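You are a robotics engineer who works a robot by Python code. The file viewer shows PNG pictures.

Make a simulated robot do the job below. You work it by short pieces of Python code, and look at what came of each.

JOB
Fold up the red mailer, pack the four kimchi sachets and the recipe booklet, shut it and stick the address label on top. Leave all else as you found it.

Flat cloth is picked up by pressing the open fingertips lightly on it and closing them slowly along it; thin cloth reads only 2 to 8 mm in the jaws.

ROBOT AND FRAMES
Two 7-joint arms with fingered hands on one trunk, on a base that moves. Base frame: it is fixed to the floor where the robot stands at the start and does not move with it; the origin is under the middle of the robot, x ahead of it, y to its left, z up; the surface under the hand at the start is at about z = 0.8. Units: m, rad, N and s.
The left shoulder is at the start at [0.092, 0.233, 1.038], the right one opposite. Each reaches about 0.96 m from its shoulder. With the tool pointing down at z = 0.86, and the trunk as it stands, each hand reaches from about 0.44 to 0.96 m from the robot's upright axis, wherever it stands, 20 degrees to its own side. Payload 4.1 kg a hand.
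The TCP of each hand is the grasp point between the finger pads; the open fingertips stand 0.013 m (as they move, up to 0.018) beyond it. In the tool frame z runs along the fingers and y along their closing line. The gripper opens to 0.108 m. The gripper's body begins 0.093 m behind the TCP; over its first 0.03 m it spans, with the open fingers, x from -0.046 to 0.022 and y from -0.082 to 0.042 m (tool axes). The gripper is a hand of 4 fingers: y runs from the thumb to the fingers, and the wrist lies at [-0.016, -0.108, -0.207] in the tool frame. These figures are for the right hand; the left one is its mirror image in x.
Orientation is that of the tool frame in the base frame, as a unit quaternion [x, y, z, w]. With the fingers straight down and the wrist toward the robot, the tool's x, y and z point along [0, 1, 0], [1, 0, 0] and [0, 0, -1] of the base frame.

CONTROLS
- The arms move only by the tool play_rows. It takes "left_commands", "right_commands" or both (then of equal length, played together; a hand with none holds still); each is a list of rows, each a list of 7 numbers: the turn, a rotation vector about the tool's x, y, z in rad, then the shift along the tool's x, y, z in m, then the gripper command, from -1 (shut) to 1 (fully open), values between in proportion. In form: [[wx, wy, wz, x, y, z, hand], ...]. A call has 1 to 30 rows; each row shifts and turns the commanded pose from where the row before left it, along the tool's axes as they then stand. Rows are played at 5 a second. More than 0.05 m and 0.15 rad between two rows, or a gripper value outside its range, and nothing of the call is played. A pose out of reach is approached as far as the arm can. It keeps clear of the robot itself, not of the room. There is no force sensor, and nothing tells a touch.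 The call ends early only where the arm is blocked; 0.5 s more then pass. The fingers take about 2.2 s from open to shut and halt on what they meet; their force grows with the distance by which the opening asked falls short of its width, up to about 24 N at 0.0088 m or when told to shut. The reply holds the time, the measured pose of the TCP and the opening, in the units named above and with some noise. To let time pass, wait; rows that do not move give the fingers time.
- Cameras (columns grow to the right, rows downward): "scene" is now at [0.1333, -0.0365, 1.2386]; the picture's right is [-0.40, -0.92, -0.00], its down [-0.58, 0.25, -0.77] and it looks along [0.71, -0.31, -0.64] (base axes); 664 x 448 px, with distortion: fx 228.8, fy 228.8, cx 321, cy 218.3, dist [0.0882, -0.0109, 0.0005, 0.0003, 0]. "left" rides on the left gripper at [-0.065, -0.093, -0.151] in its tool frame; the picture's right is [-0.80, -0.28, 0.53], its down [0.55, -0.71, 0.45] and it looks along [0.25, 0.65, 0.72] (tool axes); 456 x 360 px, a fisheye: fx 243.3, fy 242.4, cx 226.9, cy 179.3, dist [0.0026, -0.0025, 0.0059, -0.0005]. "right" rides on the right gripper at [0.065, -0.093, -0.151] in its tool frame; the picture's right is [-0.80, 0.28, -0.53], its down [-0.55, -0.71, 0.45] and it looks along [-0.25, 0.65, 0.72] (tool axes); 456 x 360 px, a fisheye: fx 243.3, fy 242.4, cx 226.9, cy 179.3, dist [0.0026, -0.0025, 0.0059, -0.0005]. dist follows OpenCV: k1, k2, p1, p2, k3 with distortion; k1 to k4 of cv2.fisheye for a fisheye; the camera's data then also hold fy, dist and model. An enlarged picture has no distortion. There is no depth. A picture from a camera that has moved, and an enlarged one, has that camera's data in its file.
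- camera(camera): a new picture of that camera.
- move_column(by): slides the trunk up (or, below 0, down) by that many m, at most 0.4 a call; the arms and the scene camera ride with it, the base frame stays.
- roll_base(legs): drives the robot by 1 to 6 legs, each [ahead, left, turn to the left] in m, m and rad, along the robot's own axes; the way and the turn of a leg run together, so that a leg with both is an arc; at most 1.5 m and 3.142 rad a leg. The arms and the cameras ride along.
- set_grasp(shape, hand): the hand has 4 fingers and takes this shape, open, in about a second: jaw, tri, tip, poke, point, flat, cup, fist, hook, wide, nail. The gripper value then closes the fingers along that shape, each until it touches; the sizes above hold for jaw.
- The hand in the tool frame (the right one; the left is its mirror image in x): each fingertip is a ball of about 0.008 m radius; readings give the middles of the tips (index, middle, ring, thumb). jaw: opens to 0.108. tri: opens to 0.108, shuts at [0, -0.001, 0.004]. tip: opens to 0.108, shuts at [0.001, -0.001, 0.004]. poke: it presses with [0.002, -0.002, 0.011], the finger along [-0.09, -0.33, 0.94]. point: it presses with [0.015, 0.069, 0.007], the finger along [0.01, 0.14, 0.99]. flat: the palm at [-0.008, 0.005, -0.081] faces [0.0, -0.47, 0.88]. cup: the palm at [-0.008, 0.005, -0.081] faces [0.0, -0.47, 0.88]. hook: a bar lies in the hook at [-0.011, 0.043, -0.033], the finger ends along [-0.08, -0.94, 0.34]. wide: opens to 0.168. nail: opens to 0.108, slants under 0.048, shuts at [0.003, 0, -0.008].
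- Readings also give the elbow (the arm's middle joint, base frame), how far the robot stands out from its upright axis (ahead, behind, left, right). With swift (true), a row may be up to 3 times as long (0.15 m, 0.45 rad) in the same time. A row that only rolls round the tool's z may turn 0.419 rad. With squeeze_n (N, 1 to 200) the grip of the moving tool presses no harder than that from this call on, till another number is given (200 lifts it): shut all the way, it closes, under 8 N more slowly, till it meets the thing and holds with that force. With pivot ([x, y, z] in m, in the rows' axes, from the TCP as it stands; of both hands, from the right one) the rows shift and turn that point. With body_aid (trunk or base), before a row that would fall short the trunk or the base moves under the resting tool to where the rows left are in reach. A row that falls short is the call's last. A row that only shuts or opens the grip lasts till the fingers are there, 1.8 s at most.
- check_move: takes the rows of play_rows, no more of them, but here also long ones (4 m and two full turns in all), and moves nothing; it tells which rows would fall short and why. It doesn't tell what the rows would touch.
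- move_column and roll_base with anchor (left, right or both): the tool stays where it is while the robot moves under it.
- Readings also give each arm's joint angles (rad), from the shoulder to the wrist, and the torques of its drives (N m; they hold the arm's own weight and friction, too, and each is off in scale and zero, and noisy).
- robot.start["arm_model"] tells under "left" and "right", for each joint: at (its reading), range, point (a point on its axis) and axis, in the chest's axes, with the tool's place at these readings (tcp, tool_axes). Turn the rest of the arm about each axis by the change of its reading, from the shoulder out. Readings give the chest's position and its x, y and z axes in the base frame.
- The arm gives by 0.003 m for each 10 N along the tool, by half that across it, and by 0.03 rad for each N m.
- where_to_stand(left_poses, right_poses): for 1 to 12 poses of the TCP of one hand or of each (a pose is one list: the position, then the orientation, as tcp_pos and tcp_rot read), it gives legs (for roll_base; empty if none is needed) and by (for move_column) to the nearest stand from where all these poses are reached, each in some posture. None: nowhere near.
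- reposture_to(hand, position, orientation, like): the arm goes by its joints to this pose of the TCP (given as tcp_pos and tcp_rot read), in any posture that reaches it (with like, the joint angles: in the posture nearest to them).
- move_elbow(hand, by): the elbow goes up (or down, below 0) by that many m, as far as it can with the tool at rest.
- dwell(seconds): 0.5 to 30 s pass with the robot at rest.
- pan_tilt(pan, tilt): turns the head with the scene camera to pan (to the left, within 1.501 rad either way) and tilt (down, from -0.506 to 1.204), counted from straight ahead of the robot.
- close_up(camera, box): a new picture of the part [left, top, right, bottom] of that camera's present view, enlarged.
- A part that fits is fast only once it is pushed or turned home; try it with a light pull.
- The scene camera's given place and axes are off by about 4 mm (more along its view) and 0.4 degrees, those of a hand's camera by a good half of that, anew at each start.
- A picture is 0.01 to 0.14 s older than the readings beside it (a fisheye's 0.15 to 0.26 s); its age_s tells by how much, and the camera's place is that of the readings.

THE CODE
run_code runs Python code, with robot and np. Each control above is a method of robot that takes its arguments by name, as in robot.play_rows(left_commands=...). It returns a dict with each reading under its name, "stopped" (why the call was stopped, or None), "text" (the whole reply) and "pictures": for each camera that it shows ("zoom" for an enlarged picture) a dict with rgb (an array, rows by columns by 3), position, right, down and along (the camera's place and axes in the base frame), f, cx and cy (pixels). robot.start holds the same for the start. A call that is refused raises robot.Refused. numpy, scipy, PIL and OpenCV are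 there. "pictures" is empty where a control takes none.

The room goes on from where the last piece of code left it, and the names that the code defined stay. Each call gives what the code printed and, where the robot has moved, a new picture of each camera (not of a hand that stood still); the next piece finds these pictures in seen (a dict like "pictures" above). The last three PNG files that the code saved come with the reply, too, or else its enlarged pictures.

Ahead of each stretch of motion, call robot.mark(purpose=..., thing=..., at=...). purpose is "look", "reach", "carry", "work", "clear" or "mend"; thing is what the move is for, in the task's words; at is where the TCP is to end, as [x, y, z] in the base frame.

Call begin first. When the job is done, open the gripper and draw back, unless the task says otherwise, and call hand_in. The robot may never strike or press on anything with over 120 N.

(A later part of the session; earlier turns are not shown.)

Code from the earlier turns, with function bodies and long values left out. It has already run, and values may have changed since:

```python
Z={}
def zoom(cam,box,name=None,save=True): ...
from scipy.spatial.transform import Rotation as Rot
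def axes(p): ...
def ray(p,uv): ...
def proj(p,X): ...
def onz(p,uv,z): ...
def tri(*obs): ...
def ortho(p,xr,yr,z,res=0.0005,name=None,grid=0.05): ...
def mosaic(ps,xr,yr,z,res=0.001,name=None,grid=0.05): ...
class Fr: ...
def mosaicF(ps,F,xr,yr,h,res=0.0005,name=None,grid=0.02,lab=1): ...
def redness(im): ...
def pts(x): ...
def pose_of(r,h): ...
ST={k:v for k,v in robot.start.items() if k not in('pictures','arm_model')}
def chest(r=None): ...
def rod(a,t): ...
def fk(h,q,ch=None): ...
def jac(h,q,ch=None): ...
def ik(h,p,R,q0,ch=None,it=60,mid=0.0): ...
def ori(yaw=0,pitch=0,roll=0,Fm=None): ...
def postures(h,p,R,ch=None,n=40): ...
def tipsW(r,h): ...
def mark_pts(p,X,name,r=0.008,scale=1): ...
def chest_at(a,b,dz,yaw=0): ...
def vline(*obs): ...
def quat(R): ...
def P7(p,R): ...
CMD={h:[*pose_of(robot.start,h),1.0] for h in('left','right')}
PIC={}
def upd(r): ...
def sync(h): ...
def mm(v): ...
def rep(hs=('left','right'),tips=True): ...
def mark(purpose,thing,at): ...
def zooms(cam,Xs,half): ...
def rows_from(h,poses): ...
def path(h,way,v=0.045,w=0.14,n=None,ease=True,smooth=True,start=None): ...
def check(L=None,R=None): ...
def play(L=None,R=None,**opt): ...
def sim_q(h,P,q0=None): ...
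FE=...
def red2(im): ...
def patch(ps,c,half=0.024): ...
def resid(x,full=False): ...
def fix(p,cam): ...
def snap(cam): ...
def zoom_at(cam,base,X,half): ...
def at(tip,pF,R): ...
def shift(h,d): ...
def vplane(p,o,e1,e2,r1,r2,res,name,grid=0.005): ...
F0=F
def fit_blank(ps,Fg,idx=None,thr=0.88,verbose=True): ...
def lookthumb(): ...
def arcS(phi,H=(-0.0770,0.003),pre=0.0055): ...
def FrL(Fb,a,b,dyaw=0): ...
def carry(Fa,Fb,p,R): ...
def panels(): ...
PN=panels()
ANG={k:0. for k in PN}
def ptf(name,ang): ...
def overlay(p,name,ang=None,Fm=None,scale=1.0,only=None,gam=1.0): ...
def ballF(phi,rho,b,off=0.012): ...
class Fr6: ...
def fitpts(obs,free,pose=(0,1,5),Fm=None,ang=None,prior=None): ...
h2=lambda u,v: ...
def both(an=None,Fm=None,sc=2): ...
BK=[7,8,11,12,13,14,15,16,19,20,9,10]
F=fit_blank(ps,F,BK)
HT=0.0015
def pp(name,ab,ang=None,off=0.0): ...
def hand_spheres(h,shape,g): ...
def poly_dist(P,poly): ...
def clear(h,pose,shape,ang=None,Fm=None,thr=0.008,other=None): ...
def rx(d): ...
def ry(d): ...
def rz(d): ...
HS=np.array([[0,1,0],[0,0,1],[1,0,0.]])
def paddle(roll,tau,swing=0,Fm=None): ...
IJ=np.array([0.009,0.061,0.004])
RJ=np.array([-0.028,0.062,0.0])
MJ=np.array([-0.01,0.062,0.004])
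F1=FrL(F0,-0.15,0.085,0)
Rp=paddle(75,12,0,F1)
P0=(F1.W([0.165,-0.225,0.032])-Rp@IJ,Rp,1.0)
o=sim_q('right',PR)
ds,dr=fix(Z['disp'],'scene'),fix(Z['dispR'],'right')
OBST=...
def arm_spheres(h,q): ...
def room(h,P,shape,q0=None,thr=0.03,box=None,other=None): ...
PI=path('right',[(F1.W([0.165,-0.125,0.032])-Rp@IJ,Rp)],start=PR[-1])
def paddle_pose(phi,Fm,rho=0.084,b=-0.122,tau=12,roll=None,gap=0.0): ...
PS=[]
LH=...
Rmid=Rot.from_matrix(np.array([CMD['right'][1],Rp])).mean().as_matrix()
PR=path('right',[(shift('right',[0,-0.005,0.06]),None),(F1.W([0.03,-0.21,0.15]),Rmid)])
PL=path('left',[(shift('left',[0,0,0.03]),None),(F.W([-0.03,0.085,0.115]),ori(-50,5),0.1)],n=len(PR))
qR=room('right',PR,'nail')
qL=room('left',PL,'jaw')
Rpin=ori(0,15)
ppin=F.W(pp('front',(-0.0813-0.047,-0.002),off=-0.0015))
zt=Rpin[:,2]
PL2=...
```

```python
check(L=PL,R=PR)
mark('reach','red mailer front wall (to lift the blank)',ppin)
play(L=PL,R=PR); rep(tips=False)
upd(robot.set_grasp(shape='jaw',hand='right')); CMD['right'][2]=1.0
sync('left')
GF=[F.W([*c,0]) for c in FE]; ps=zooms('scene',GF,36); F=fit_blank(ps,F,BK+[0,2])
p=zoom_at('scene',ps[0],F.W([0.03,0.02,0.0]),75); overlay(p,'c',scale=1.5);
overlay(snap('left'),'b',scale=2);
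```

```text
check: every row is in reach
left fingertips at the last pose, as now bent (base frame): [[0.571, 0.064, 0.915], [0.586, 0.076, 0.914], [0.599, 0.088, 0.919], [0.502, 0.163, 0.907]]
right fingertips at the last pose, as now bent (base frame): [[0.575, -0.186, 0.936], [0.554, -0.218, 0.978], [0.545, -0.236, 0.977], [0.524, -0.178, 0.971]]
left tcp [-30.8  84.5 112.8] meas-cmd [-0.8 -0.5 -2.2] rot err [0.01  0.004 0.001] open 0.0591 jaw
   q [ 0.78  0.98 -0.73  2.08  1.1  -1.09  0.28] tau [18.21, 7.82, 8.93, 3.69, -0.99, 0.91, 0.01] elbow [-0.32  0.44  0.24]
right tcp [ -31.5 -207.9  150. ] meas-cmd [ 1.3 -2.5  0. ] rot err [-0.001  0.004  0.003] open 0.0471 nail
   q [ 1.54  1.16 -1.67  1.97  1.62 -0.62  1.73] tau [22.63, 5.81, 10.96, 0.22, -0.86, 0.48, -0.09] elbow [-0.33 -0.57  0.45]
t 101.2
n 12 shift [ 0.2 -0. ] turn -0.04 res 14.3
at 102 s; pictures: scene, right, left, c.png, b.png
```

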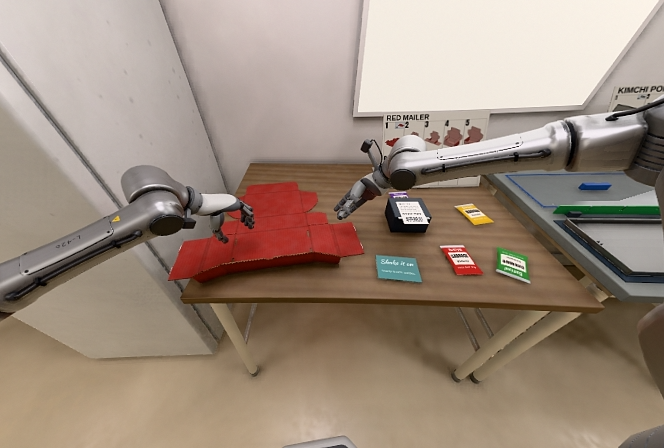

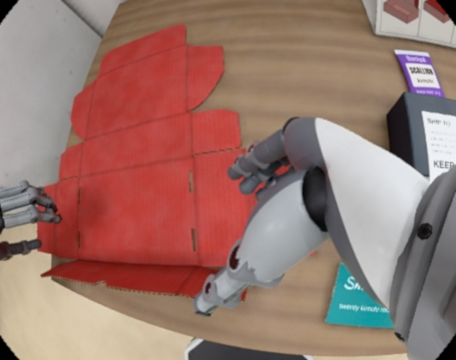

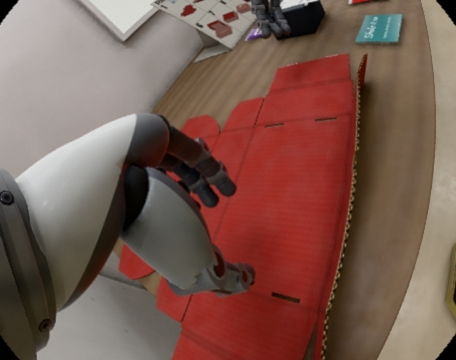

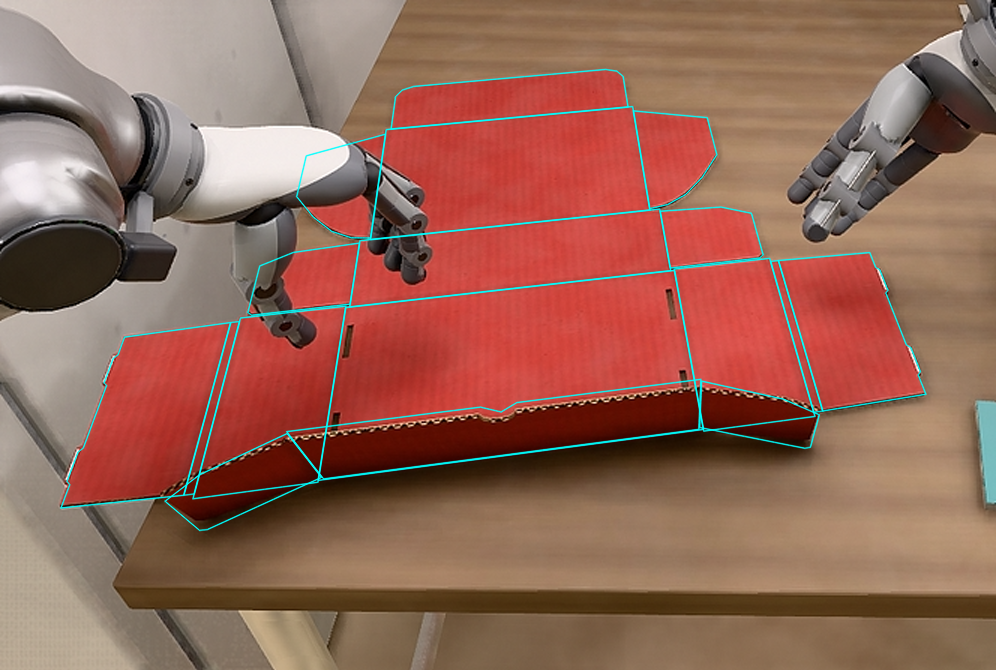

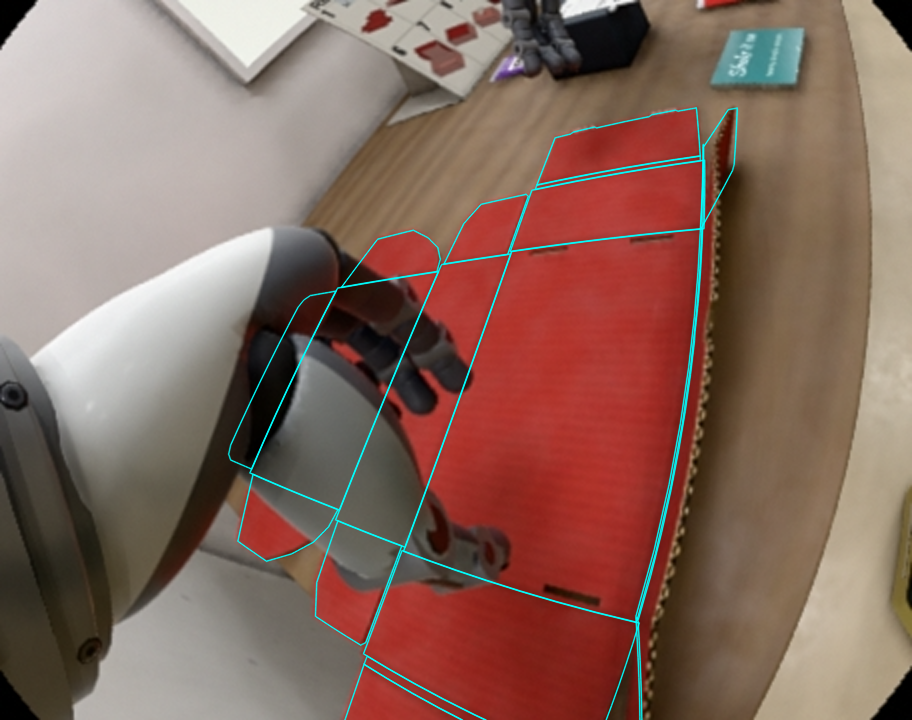

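```python
ANG['front']=74
ppin=F.W(pp('front',(-0.0813-0.047,-0.002),off=-0.0015))
PL2=path('left',[(ppin-zt*0.065+F.Wd([0.005,0.015,0]),ori(-10,13),-0.3),(ppin-zt*0.035,Rpin,-0.35),(ppin,Rpin,-0.5)],v=0.035)
PL2.append((ppin,Rpin,-1.0))
check(L=PL2)
mark('reach','red mailer front wall (to lift the blank)',ppin)
play(L=PL2); rep(('left',))
both()
```

```text
check: every row is in reach
left fingertips at the last pose, as now bent (base frame): [[0.514, 0.019, 0.853], [0.513, 0.037, 0.854], [0.512, 0.054, 0.858], [0.442, 0.028, 0.836]]
left tcp [-93.8  -2.6  47.6] meas-cmd [ 0.4 -0.6  0.9] rot err [ 0.002 -0.002  0.004] open 0.0005 jaw
   tips tool [[-9.8, 0.9, 4.6], [9.6, 2.2, 3.0], [27.3, 1.5, 1.4], [-0.5, -12.1, 1.9]] 
   tips F [[-91.8, -12.4, 43.4], [-90.9, 7.0, 45.3], [-91.9, 24.7, 46.6], [-105.0, -3.0, 42.7]]
   q [ 0.63  0.55 -1.06  2.21 -0.06 -1.71  1.31] tau [14.11, 2.65, 5.62, 7.11, -1.46, 0.23, -0.04] elbow [-0.34  0.32  0.1 ]
t 106.8
at 107 s; pictures: scene, left, a.png, b.png
```

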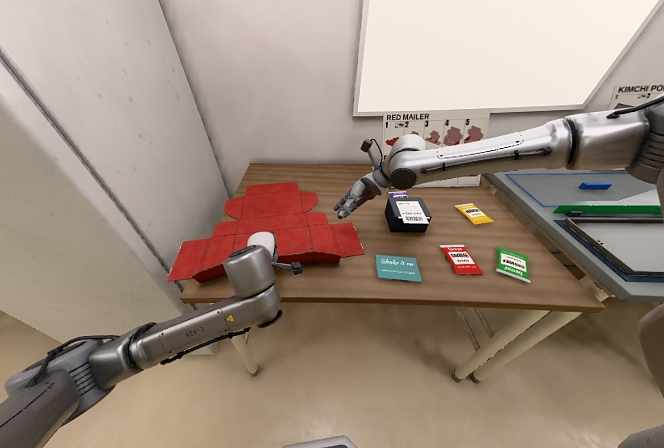

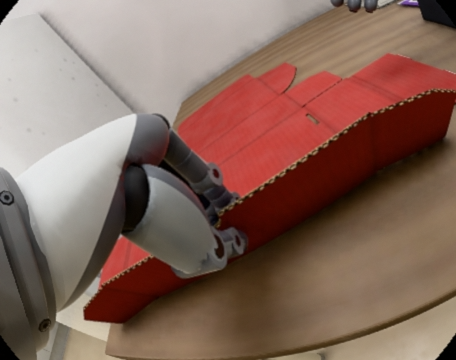

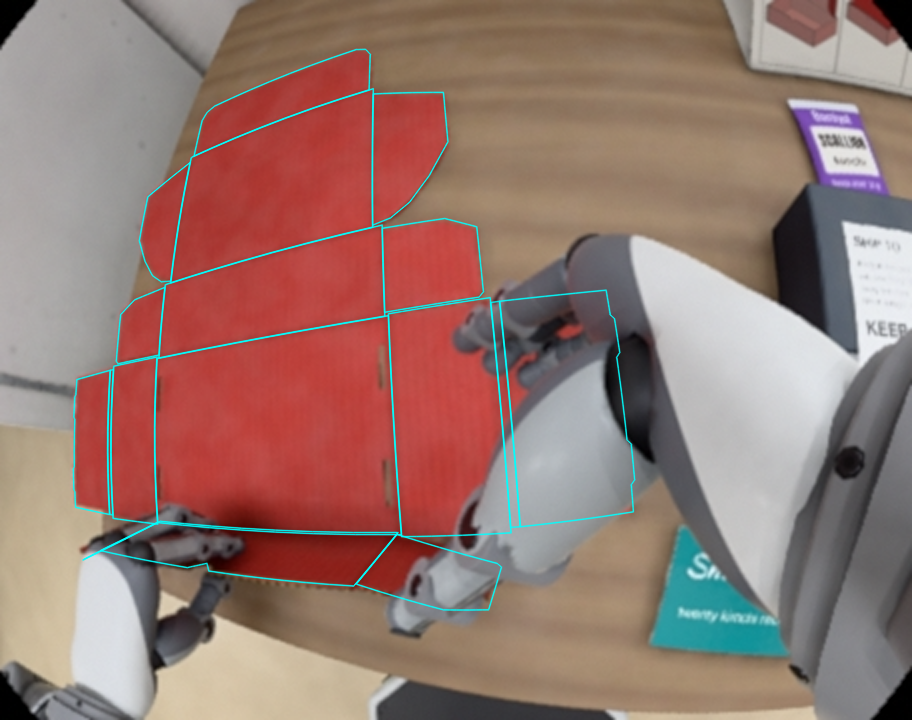

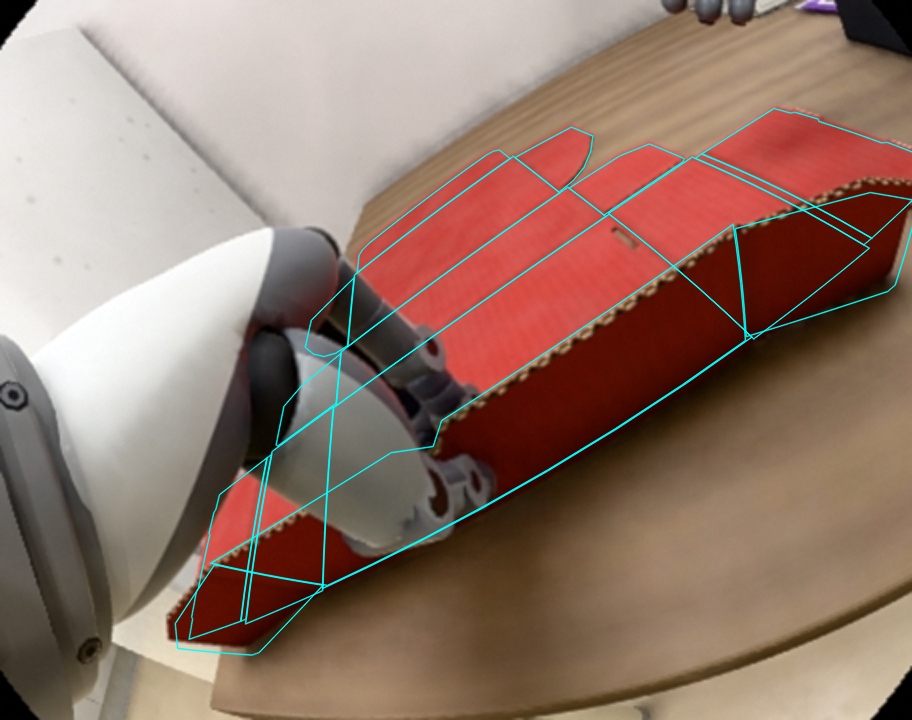

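```python
def lifted(Fm,H):
    "box frame and angles with the front crease H above the table and the tuck's end on it"
    s=min(1,H/0.06); d=dict(back=6*s,lid=7*s,tuck=3*s); lo,hi=0,60
    for _ in range(30):
        th=(lo+hi)/2; Rm=ry(th); end=Rm@(pp('tuck',(.391,0),d)-[-.0813,0,0.003])
        lo,hi=(th,hi) if end[2]+H>0 else (lo,th)
    return Fr6(Fm.W(np.array([-.0813,0,H])-Rm@[-.0813,0,0]),Fm.R@Rm),d,th
pinL=F.L(CMD['left'][0])
def Lpose(Fm,H,pitch):
    Fx,d,th=lifted(Fm,H); return (Fx.W(pinL),ori(0,pitch,Fm=Fm),-1.0),Fx,d,th
Fmid=FrL(F0,-0.14,0.084,4)
PL=path('left',[Lpose(Fmid,0.015,14)[0],Lpose(F1,0.035,11)[0],Lpose(F1,0.09,4)[0],Lpose(F1,0.145,-3)[0]],v=0.018)
_,FX,DX,th=Lpose(F1,0.145,0); print(th,mm(F1.L(FX.W(pp('back',[(.16,-.1255),(.125,-.1255)],DX,-.003)))))
PR=path('right',[(F1.W([0.155,-0.25,0.085])-Rp@IJ,Rp,1.0),(F1.W([0.152,-0.225,0.036])-Rp@IJ,Rp,1.0)],n=len(PL))
for i in range(0,len(PR),2):
    H=F1.L(PL[i][0])[2]-0.047; Fx,d,_=lifted(F1,max(H,0.001)); print(i,clear('right',PR[i],'jaw',d,Fx,thr=0.015))
room('left',PL,'jaw'); room('right',PR,'jaw'); check(L=PL,R=PR)
```

```text
25.82484746351838 [[ 139.2 -125.5   47.4]
 [ 106.3 -125.5   59.3]]
0 []
2 []
4 []
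6 []
8 []
left rows 10 ik err 0.0000 q [ 0.94  0.64 -0.69  2.29  0.78 -1.95  1.17] {}
right rows 10 ik err 0.0000 q [ 1.12  0.97 -1.28  1.27  2.62 -0.8   1.41] {'disp': (0.022, 'flange', 9), 'table': (0.013, 'mid', 9)}
check: every row is in reach
left fingertips at the last pose, as now bent (base frame): [[0.476, 0.037, 0.99], [0.479, 0.055, 0.991], [0.482, 0.072, 0.993], [0.464, 0.047, 0.992]]
right fingertips at the last pose, as now bent (base frame): [[0.667, -0.208, 0.834], [0.648, -0.206, 0.829], [0.632, -0.208, 0.824], [0.619, -0.222, 0.948]]
at 107 s; pictures: scene
```

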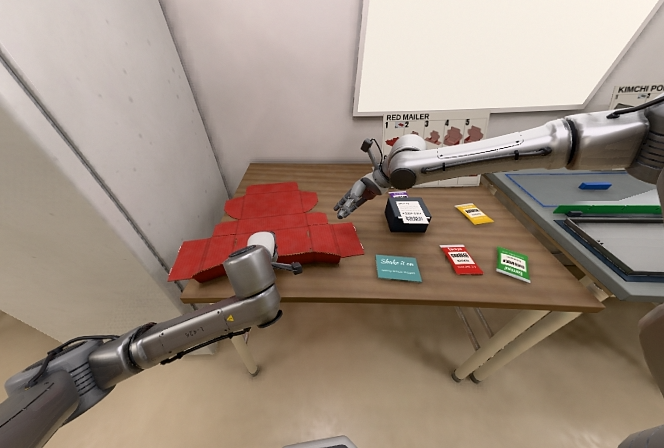

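```python
PR=path('right',[(F1.W([0.155,-0.25,0.085])-Rp@IJ,Rp,1.0),(F1.W([0.150,-0.228,0.042])-Rp@IJ,Rp,1.0)],n=12)
mark('carry','red mailer (lift it for the back wall)',PL[-1][0])
play(L=PL,R=PR); rep()
b=snap('scene'); p=zoom_at('scene',b,F1.W([0.08,-0.05,0.08]),85); overlay(p,'c',DX,FX,1.5)
overlay(snap('right'),'a',DX,FX,2);
```

```text
left tcp [-93.7  17.4 192.8] meas-cmd [ 0.7 -0.8  0.1] rot err [ 0.001 -0.004  0.001] open 0.0008 jaw
   tips tool [[-9.8, 0.9, 4.6], [10.0, 1.9, 1.5], [28.2, 0.8, 0.7], [-0.5, -12.1, 1.9]] 
   tips F [[-94.9, 7.7, 188.2], [-90.0, 26.9, 191.2], [-87.6, 45.0, 191.9], [-105.7, 19.3, 191.6]]
   q [ 1.02  0.77 -0.81  2.32  0.86 -1.82  1.28] tau [19.16, 4.83, 7.49, 2.54, -1.53, 0.2, 0.1] elbow [-0.24  0.36  0.26]
right tcp [  56.5 -256.6   94.4] meas-cmd [ 0.2 -2.2 -3.3] rot err [0. 0. 0.] open 0.1042 jaw
   tips tool [[9.3, 62.5, 3.8], [-9.9, 62.6, 3.8], [-26.9, 62.4, -0.5], [-7.1, -61.4, 1.8]] 
   tips F [[82.4, -248.0, 37.3], [64.0, -245.5, 32.4], [47.2, -247.6, 27.7], [33.5, -259.9, 151.7]]
   q [ 1.02  0.97 -1.1   1.33  2.43 -0.82  1.53] tau [24.7, 10.97, 11.0, 2.61, 0.39, 0.05, -0.14] elbow [-0.32 -0.56  0.29]
t 110.4
at 110 s; pictures: scene, right, left, c.png, a.png
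```

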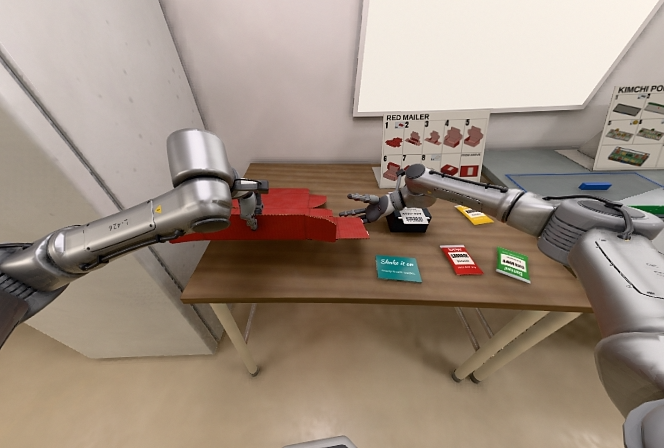

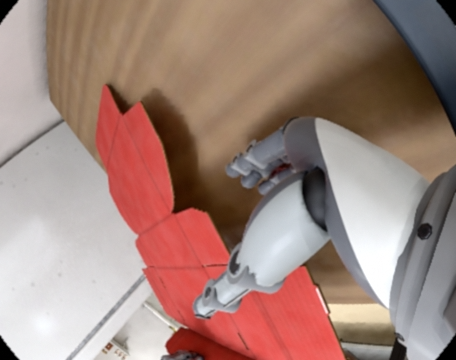

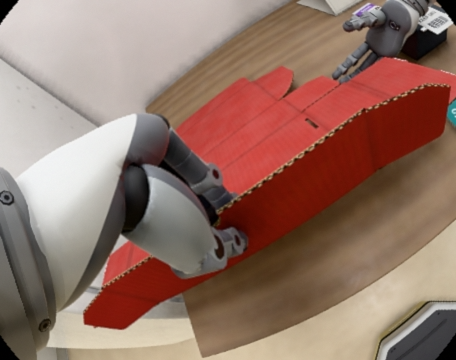

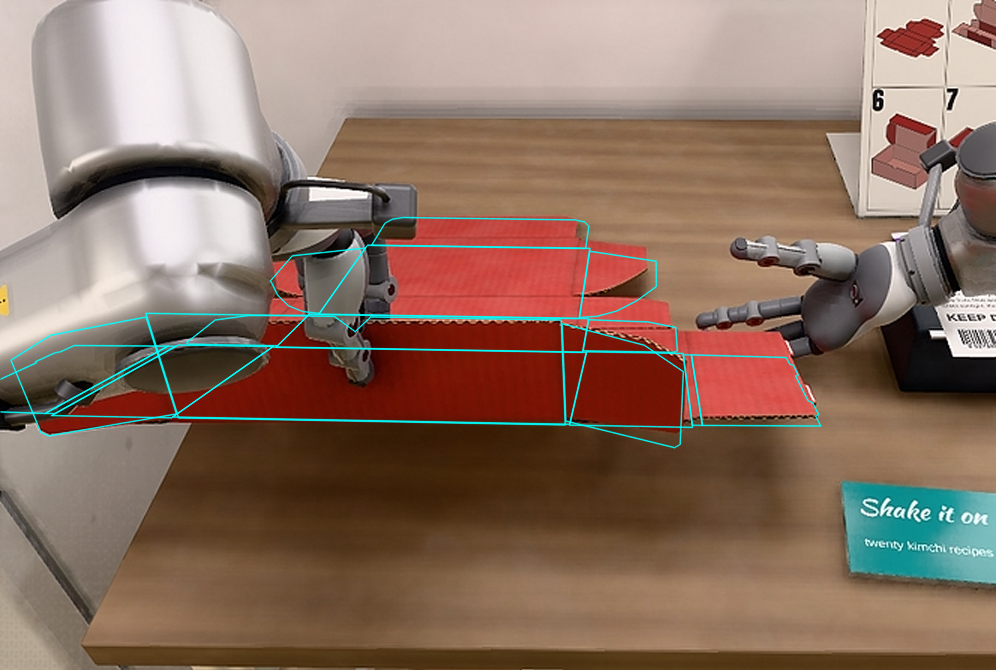

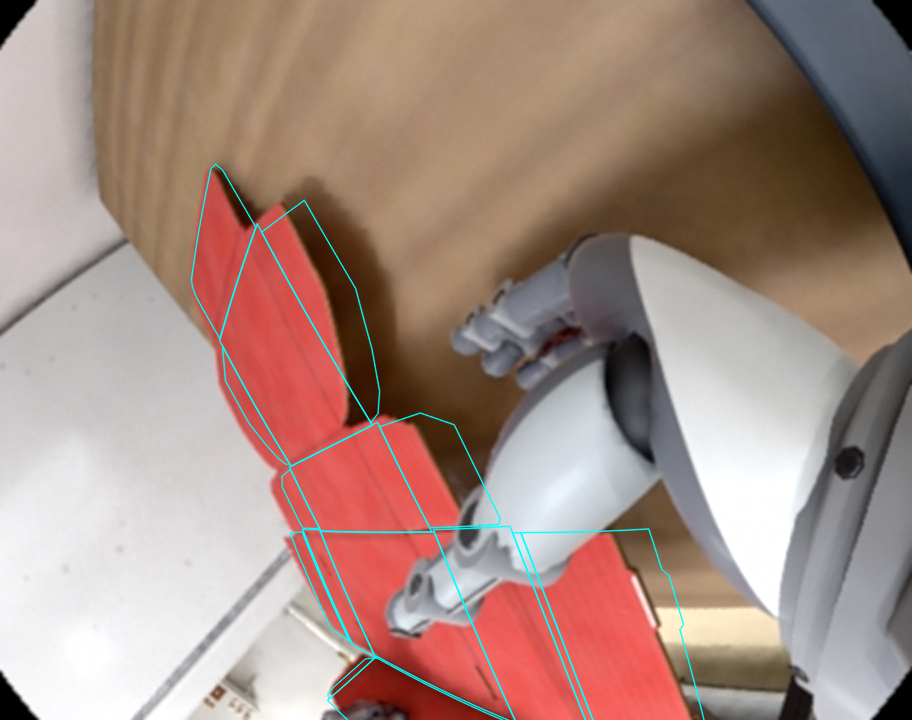

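```python
pr=PIC['right']; hs=lambda u,v,s=1.5:((u+.5)/s-.5,(v+.5)/s-.5)
obs=[(pr,h2(345,427),'lid',(.16,-.117)),(pr,h2(277,470),'lid',(.16,.117)),(pr,h2(247,228),'lid',(.3195,-.117)),(pr,h2(282,203),'dustR',(.289,-.186)),(pr,h2(611,533),'innerR',(.0762,-.2895)),
 (p,hs(560,319),'front',(-.1595,-.1255)),(p,hs(565,423),'front',(-.0813,-.1255)),(p,hs(814,416),'innerR',(-.0762,-.2895)),(p,hs(648,247),'dustR',(.289,-.186)),(p,hs(177,414),'front',(-.0813,.1255))]
FX2,an=fitpts(obs,['back','lid'],pose=range(6),Fm=FX,ang=DX)
print(mm(F1.L(FX2.W(pp('back',[(.16,-.1255),(.125,-.1255),(.0813,-.1255),(.16,.1255)],an,-.003)))))
print(mm(F1.L(tipsW(ST,'right'))))
sync('right')
PI=path('right',[(F1.W([0.152,-0.20,0.038])-Rp@IJ,Rp),(F1.W([0.156,-0.112,0.036])-Rp@IJ,Rp)],v=0.035)
for P in PI: print(clear('right',P,'jaw',an,FX2,thr=0.02))
```

```text
shift [1.8 2.8 7.9] rot [-0.2 -4.6  1.1] {'back': np.float64(2.3), 'lid': np.float64(3.1)} res [0.9 1.3 3.9 1.3 0.4 1.1 2.8 1.6 3.1 1.7]
[[ 149.4 -119.7   60.4]
 [ 116.3 -120.4   71.8]
 [  75.  -121.2   86. ]
 [ 144.8  131.2   61.2]]
[[ 151.2 -230.1   37.3]
 [ 132.7 -231.1   32.4]
 [ 116.6 -236.3   27.7]
 [ 105.5 -251.1  151.7]]
['mid-table 15']
['indextip-earBR 20', 'mid-table 15']
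['index-earBR 18', 'palm-innerR 17', 'indextip-dustR 16', 'mid-table 14']
['indextip-back 17', 'indextip-lid 18', 'index-earBR 13', 'palm-innerR 17', 'index-dustR 12', 'mid-table 13']
['indextip-back 17', 'indextip-lid 14', 'palm-earBR 8', 'palm-innerR 18', 'index-dustR 10', 'mid-table 13']
at 110 s; pictures: none, as the robot has not moved
```

```python
mark('reach','red mailer back wall',PI[-1][0])
def tilted(Fm,H,th): Rm=ry(th); return Fr6(Fm.W(np.array([-.0813,0,H])-Rm@[-.0813,0,0]),Fm.R@Rm)
PI=path('right',[(F1.W([0.153,-0.19,0.038])-Rp@IJ,Rp),(F1.W([0.162,-0.108,0.033])-Rp@IJ,Rp)],v=0.035)
PL=[tuple(CMD['left'])]*(len(PI)-1)
PL+=path('left',[(tilted(F1,H,th).W(pinL),ori(0,pt,Fm=F1)) for H,th,pt in((0.09,13,4),(0.045,1,13),(0.008,-7.5,21))],v=0.028)
room('left',PL,'jaw'); room('right',PI,'jaw'); check(L=PL,R=PI)
play(L=PL,R=PI); rep()
FT=tilted(F1,0.008,-7.5)
b=snap('scene'); p=zoom_at('scene',b,F1.W([0.08,-0.05,0.05]),85); overlay(p,'c',None,FT,1.5)
both(None,FT)
```

```text
left rows 11 ik err 0.0001 q [ 0.61  0.78 -1.19  2.33 -0.15 -1.47  1.37] {}
right rows 5 ik err 0.0000 q [ 1.12  0.75 -1.18  1.24  2.35 -0.7   1.65] {'disp': (0.026, 'flange', 0), 'table': (0.01, 'mid', 4)}
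check: every row is in reach
left fingertips at the last pose, as now bent (base frame): [[0.45, 0.04, 0.85], [0.453, 0.059, 0.853], [0.454, 0.077, 0.854], [0.438, 0.05, 0.848]]
right fingertips at the last pose, as now bent (base frame): [[0.694, -0.091, 0.835], [0.675, -0.09, 0.83], [0.659, -0.092, 0.825], [0.646, -0.106, 0.948]]
left tcp [-119.9   23.6   54.7] meas-cmd [1.5 0.1 2.1] rot err [ 0.007  0.    -0.   ] open 0.0009 jaw
   tips tool [[-8.9, 1.7, 2.9], [9.9, 1.8, 2.3], [27.4, 1.3, 0.3], [-0.5, -12.1, 1.9]] 
   tips F [[-119.0, 14.3, 52.6], [-115.6, 32.8, 53.2], [-113.5, 50.2, 54.9], [-130.5, 25.1, 48.7]]
   q [ 0.62  0.79 -1.19  2.35 -0.14 -1.48  1.38] tau [13.19, 5.35, 5.45, 7.7, -1.3, 0.14, 0.1] elbow [-0.35  0.4   0.14]
right tcp [  91.7 -138.2   90.8] meas-cmd [1.  0.6 2.1] rot err [0.003 0.002 0.001] open 0.1030 jaw
   tips tool [[9.0, 60.5, 3.5], [-9.9, 62.6, 3.8], [-26.9, 62.4, -0.5], [-7.1, -61.4, 1.8]] 
   tips F [[116.8, -129.9, 35.5], [99.2, -126.9, 28.8], [82.5, -128.9, 24.1], [68.8, -141.7, 148.1]]
   q [ 1.12  0.76 -1.17  1.27  2.32 -0.69  1.68] tau [26.7, 8.6, 11.17, 3.33, 0.28, 0.46, -0.19] elbow [-0.27 -0.49  0.27]
t 113.1
at 113 s; pictures: scene, right, left, c.png, a.png, b.png
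```

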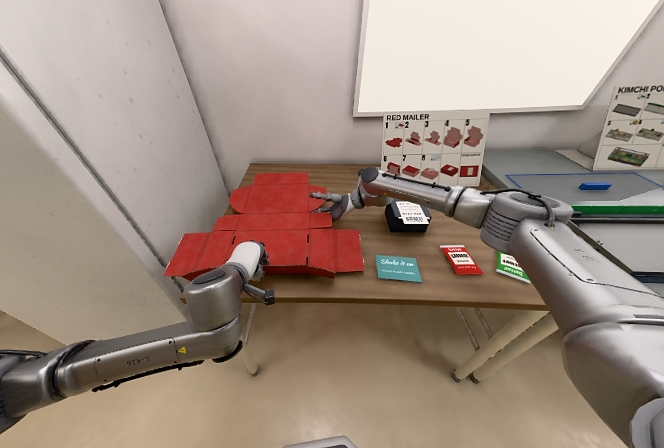

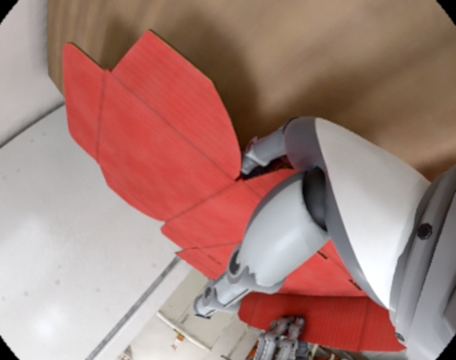

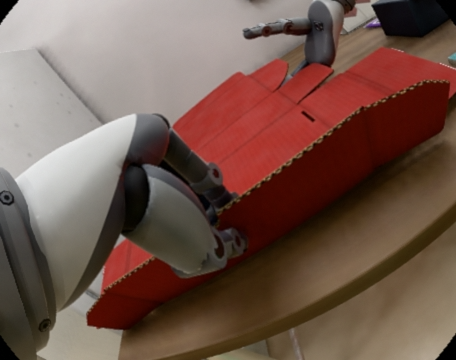

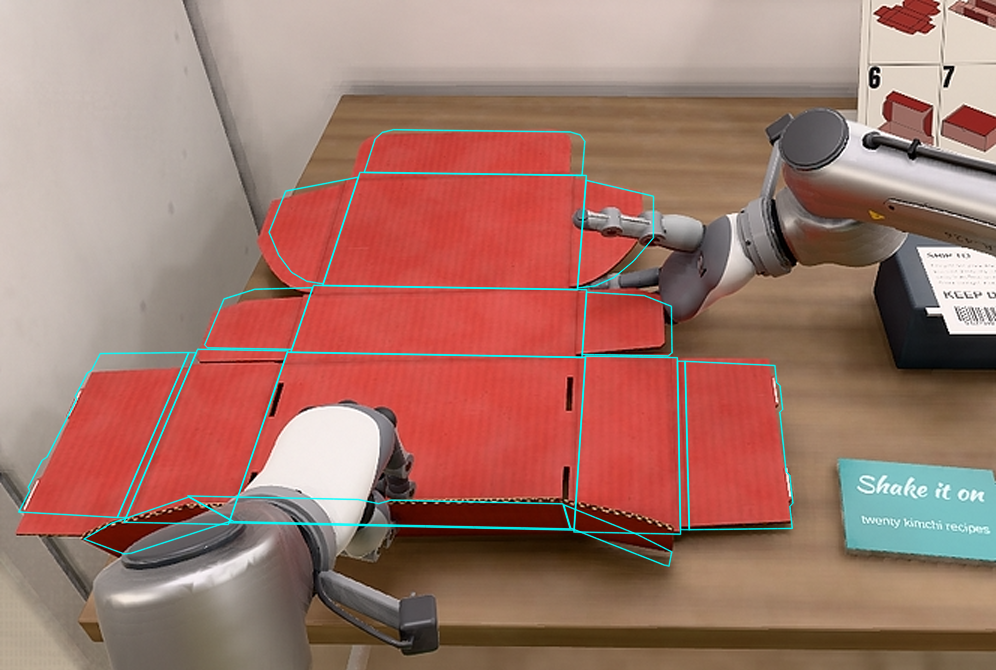

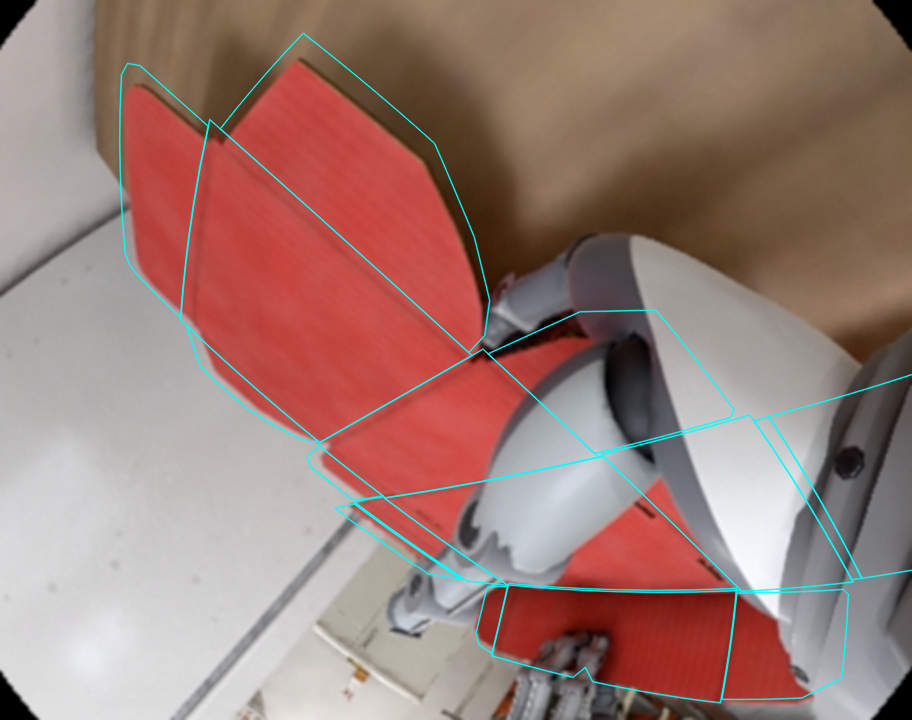

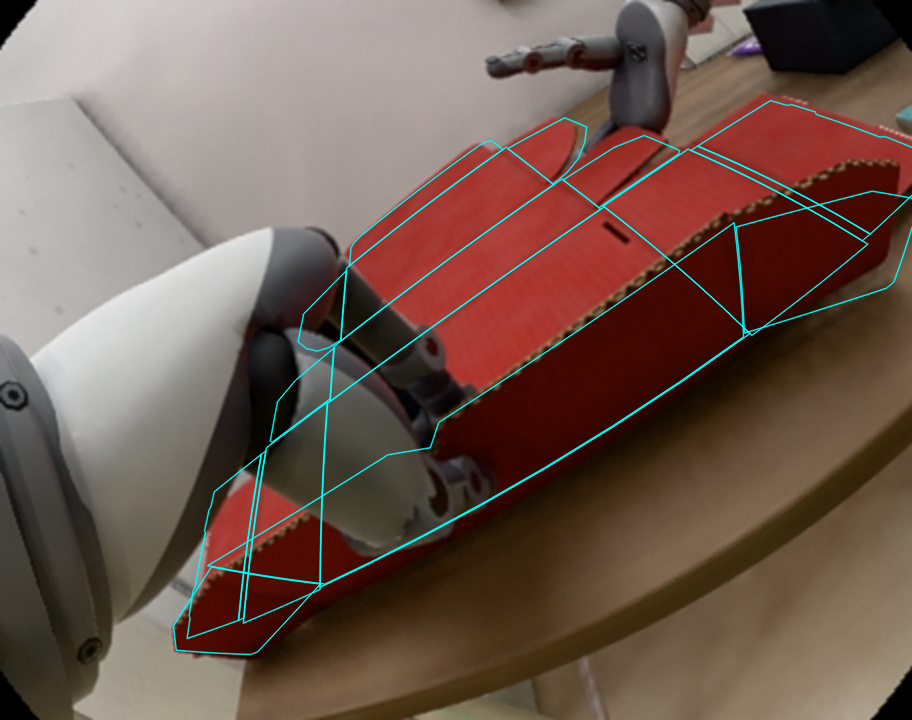

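```python
F=FrL(F1,0.0,0.004,0); ANG.update(earFR=-12,earFL=-16)
p0,R0,_=CMD['left']; zt=R0[:,2]; Rh=ori(-12,18)
PL=[(p0,R0,-0.5)]
PL+=path('left',[(p0-zt*0.03,None,-0.45),(F.W([-0.10,-0.015,0.108]),ori(-3,19),-0.5),(F.W([-0.045,-0.06,0.10]),ori(-9,18),-0.8),(F.W([-0.02,-0.075,0.055]),Rh,-1.0)],v=0.032,start=PL[-1])
PL+=path('left',[(F.W([-0.018,-0.075,0.006]),Rh)],v=0.013,start=PL[-1],ease=False)
PR=path('right',[(shift('right',[0,0.008,0.002]),None)],n=2)
for P in PL[1:]: print(clear('left',P,'jaw',None,FT,other=(PR[-1],'jaw')),end=' ')
room('left',PL,'jaw',box={}); check(L=PL,R=PR)
```

```text
[] ['thumbtip-front 7'] ['thumbtip-front 8'] [] [] [] [] [] ['thumbtip-base -2'] ['thumbtip-base -9', 'thumbtip-table 4'] ['thumb-base -11', 'thumbtip-table -9'] left rows 12 ik err 0.0000 q [ 0.73  0.64 -1.21  2.    0.   -1.16  1.24] {'table': (0.005, 'thumb', 11)}
check: every row is in reach
left fingertips at the last pose, as now bent (base frame): [[0.519, -0.04, 0.805], [0.525, -0.022, 0.806], [0.53, -0.006, 0.807], [0.509, -0.028, 0.802]]
right fingertips at the last pose, as now bent (base frame): [[0.694, -0.084, 0.838], [0.676, -0.082, 0.832], [0.66, -0.084, 0.827], [0.647, -0.098, 0.951]]
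at 113 s; pictures: scene
```

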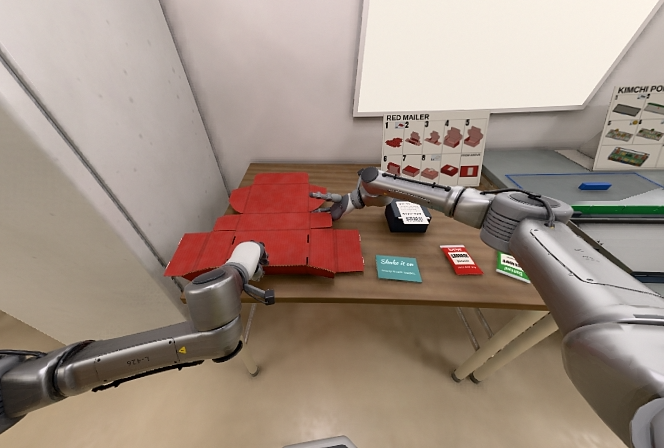

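```python
mark('reach','red mailer (hold its base)',PL[-1][0])
play(L=PL,R=PR); rep()
ANG['back']=24
b=snap('scene'); p=zoom_at('scene',b,F.W([0.08,-0.05,0.05]),85); overlay(p,'c',None,F,1.5)
both()
```

```text
left tcp [-21.3 -77.4  19.3] meas-cmd [-3.3 -2.4 13.3] rot err [ 0.008 -0.01  -0.001] open 0.0103 jaw
   tips tool [[-9.2, 7.2, 2.5], [9.6, 5.2, 1.4], [27.5, 4.6, -0.4], [-1.7, -7.4, -0.5]] 
   tips F [[-15.8, -88.0, 19.2], [-14.1, -69.1, 19.4], [-11.4, -51.4, 20.8], [-28.7, -77.5, 17.6]]
   q [ 0.76  0.65 -1.2   2.04  0.04 -1.19  1.25] tau [8.05, 4.19, -0.07, -2.59, 1.7, -0.37, -0.24] elbow [-0.34  0.27  0.15]
right tcp [ 142.4 -118.9   90.7] meas-cmd [ 3.6 -1.6 -0. ] rot err [-0.001 -0.013 -0.001] open 0.1044 jaw
   tips tool [[9.5, 61.4, 4.4], [-9.9, 62.6, 3.8], [-26.9, 62.4, -0.5], [-7.1, -61.4, 1.8]] 
   tips F [[166.1, -105.0, 34.8], [147.8, -106.7, 28.6], [131.7, -112.1, 23.9], [120.4, -126.5, 148.0]]
   q [ 1.13  0.74 -1.16  1.23  2.31 -0.72  1.67] tau [26.9, 3.71, 9.87, 6.91, 1.3, -0.26, -0.06] elbow [-0.14 -0.53  0.27]
t 116.0
at 116 s; pictures: scene, right, left, c.png, a.png, b.png
```

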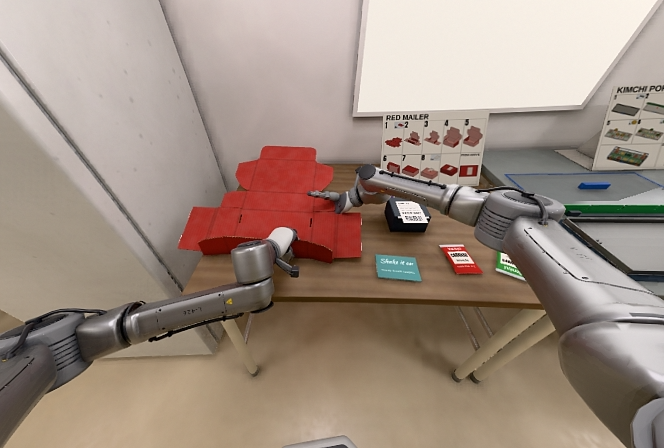

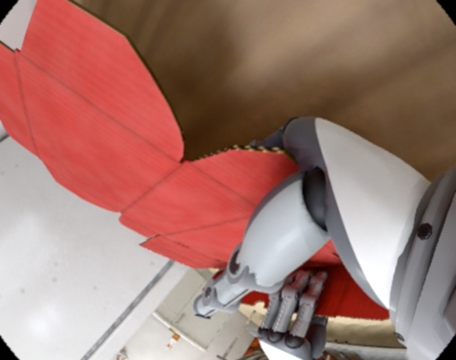

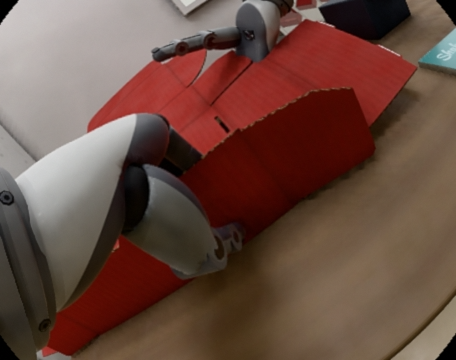

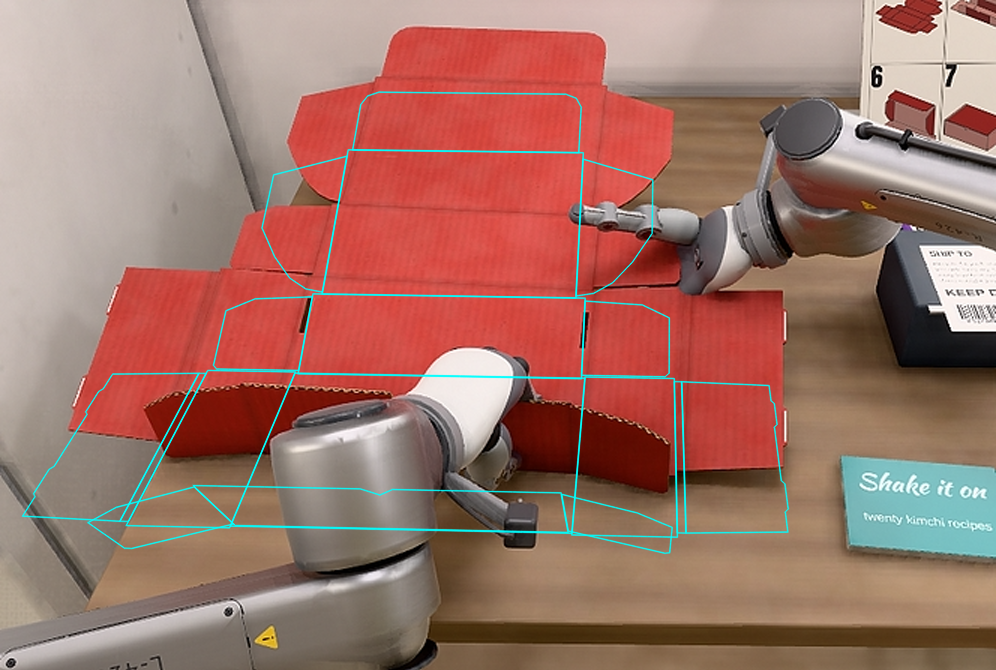

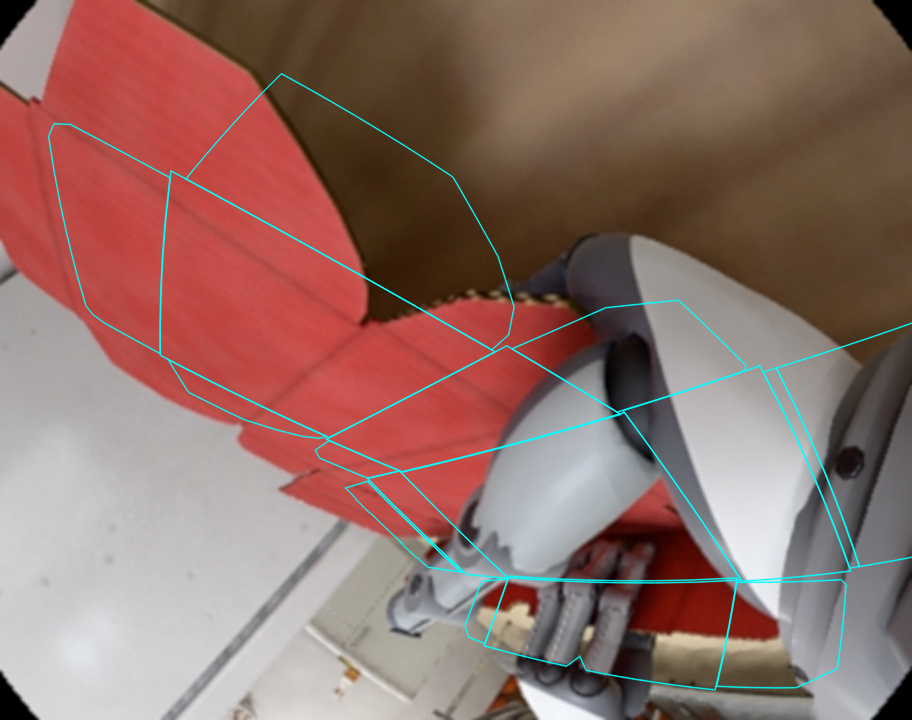

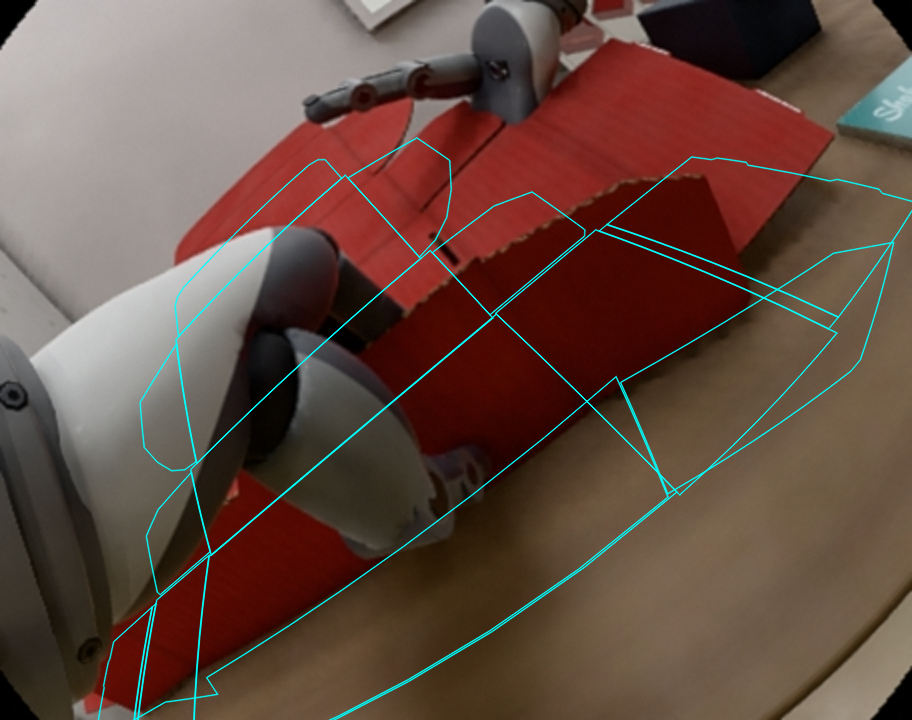

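```python
pr,pl=PIC['right'],PIC['left']
obs=[(pr,h2(362,325),'lid',(.16,-.117)),(pr,h2(241,424),'lid',(.16,.117)),(pr,h2(40,100),'lid',(.3195,-.117)),(pr,h2(250,70),'dustR',(.229,-.186)),
 (p,hs(782,292),'innerR',(.0762,-.2895)),(p,hs(782,466),'innerR',(-.0762,-.2895)),(p,hs(126,268),'innerL',(.0762,.2895)),(p,hs(69,430),'innerL',(-.0762,.2895)),(p,hs(673,109),'dustR',(.289,-.186)),(p,hs(301,96),'dustL',(.289,.186)),(p,hs(584,330),'base',(.043,-.122)),(p,hs(305,314),'base',(.043,.122)),
 (pl,h2(834,138),'innerR',(-.0762,-.2895)),(pl,h2(612,40),'innerR',(.0762,-.2895)),(pl,h2(446,250),'base',(.043,-.122)),(p,hs(579,406),'front',(-.1595,-.1255)),(p,hs(241,385),'front',(-.1595,.1255))]
FT=tilted(FrL(F,0.07,0,-1.5),0.005,-14)
FT,an=fitpts(obs,['back','lid','front','sideR'],pose=range(6),Fm=FT,ang={'back':0})
print('base corners',mm(F.L(FT.W([[-.0813,-.1285,0],[-.0813,.1285,0],[.0813,-.1285,0],[.0813,.1285,0]]))))
print('R tips in box',mm(FT.L(tipsW(ST,'right'))),'L tips in box',mm(FT.L(tipsW(ST,'left'))))
overlay(p,'c',an,FT,1.5); overlay(pl,'b',an,FT,2);
```

```text
shift [-7.8 -6.1 10.5] rot [ 0.9 -8.6 -1.2] {'back': np.float64(-7.1), 'lid': np.float64(4.9), 'front': np.float64(112.1), 'sideR': np.float64(11.0)} res [2.5 3.1 7.6 1.9 1.  2.8 1.3 2.8 6.7 1.1 1.2 1.3 0.6 0.4 1.1 4.  0.6]
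base corners [[ -23.  -130.4   -1. ]
 [ -12.2  126.4    4.4]
 [ 126.9 -138.    61.5]
 [ 137.7  118.8   66.9]]
R tips in box [[ 105.6  -94.5  -39.9]
 [  86.4  -97.1  -38.5]
 [  70.1 -103.3  -36.6]
 [ 108.  -115.5   82.3]] L tips in box [[-68.9 -85.4  15.7]
 [-68.1 -66.5  15.2]
 [-65.9 -48.6  15.4]
 [-81.9 -75.6  19.2]]
at 116 s; pictures: c.png, b.png
```

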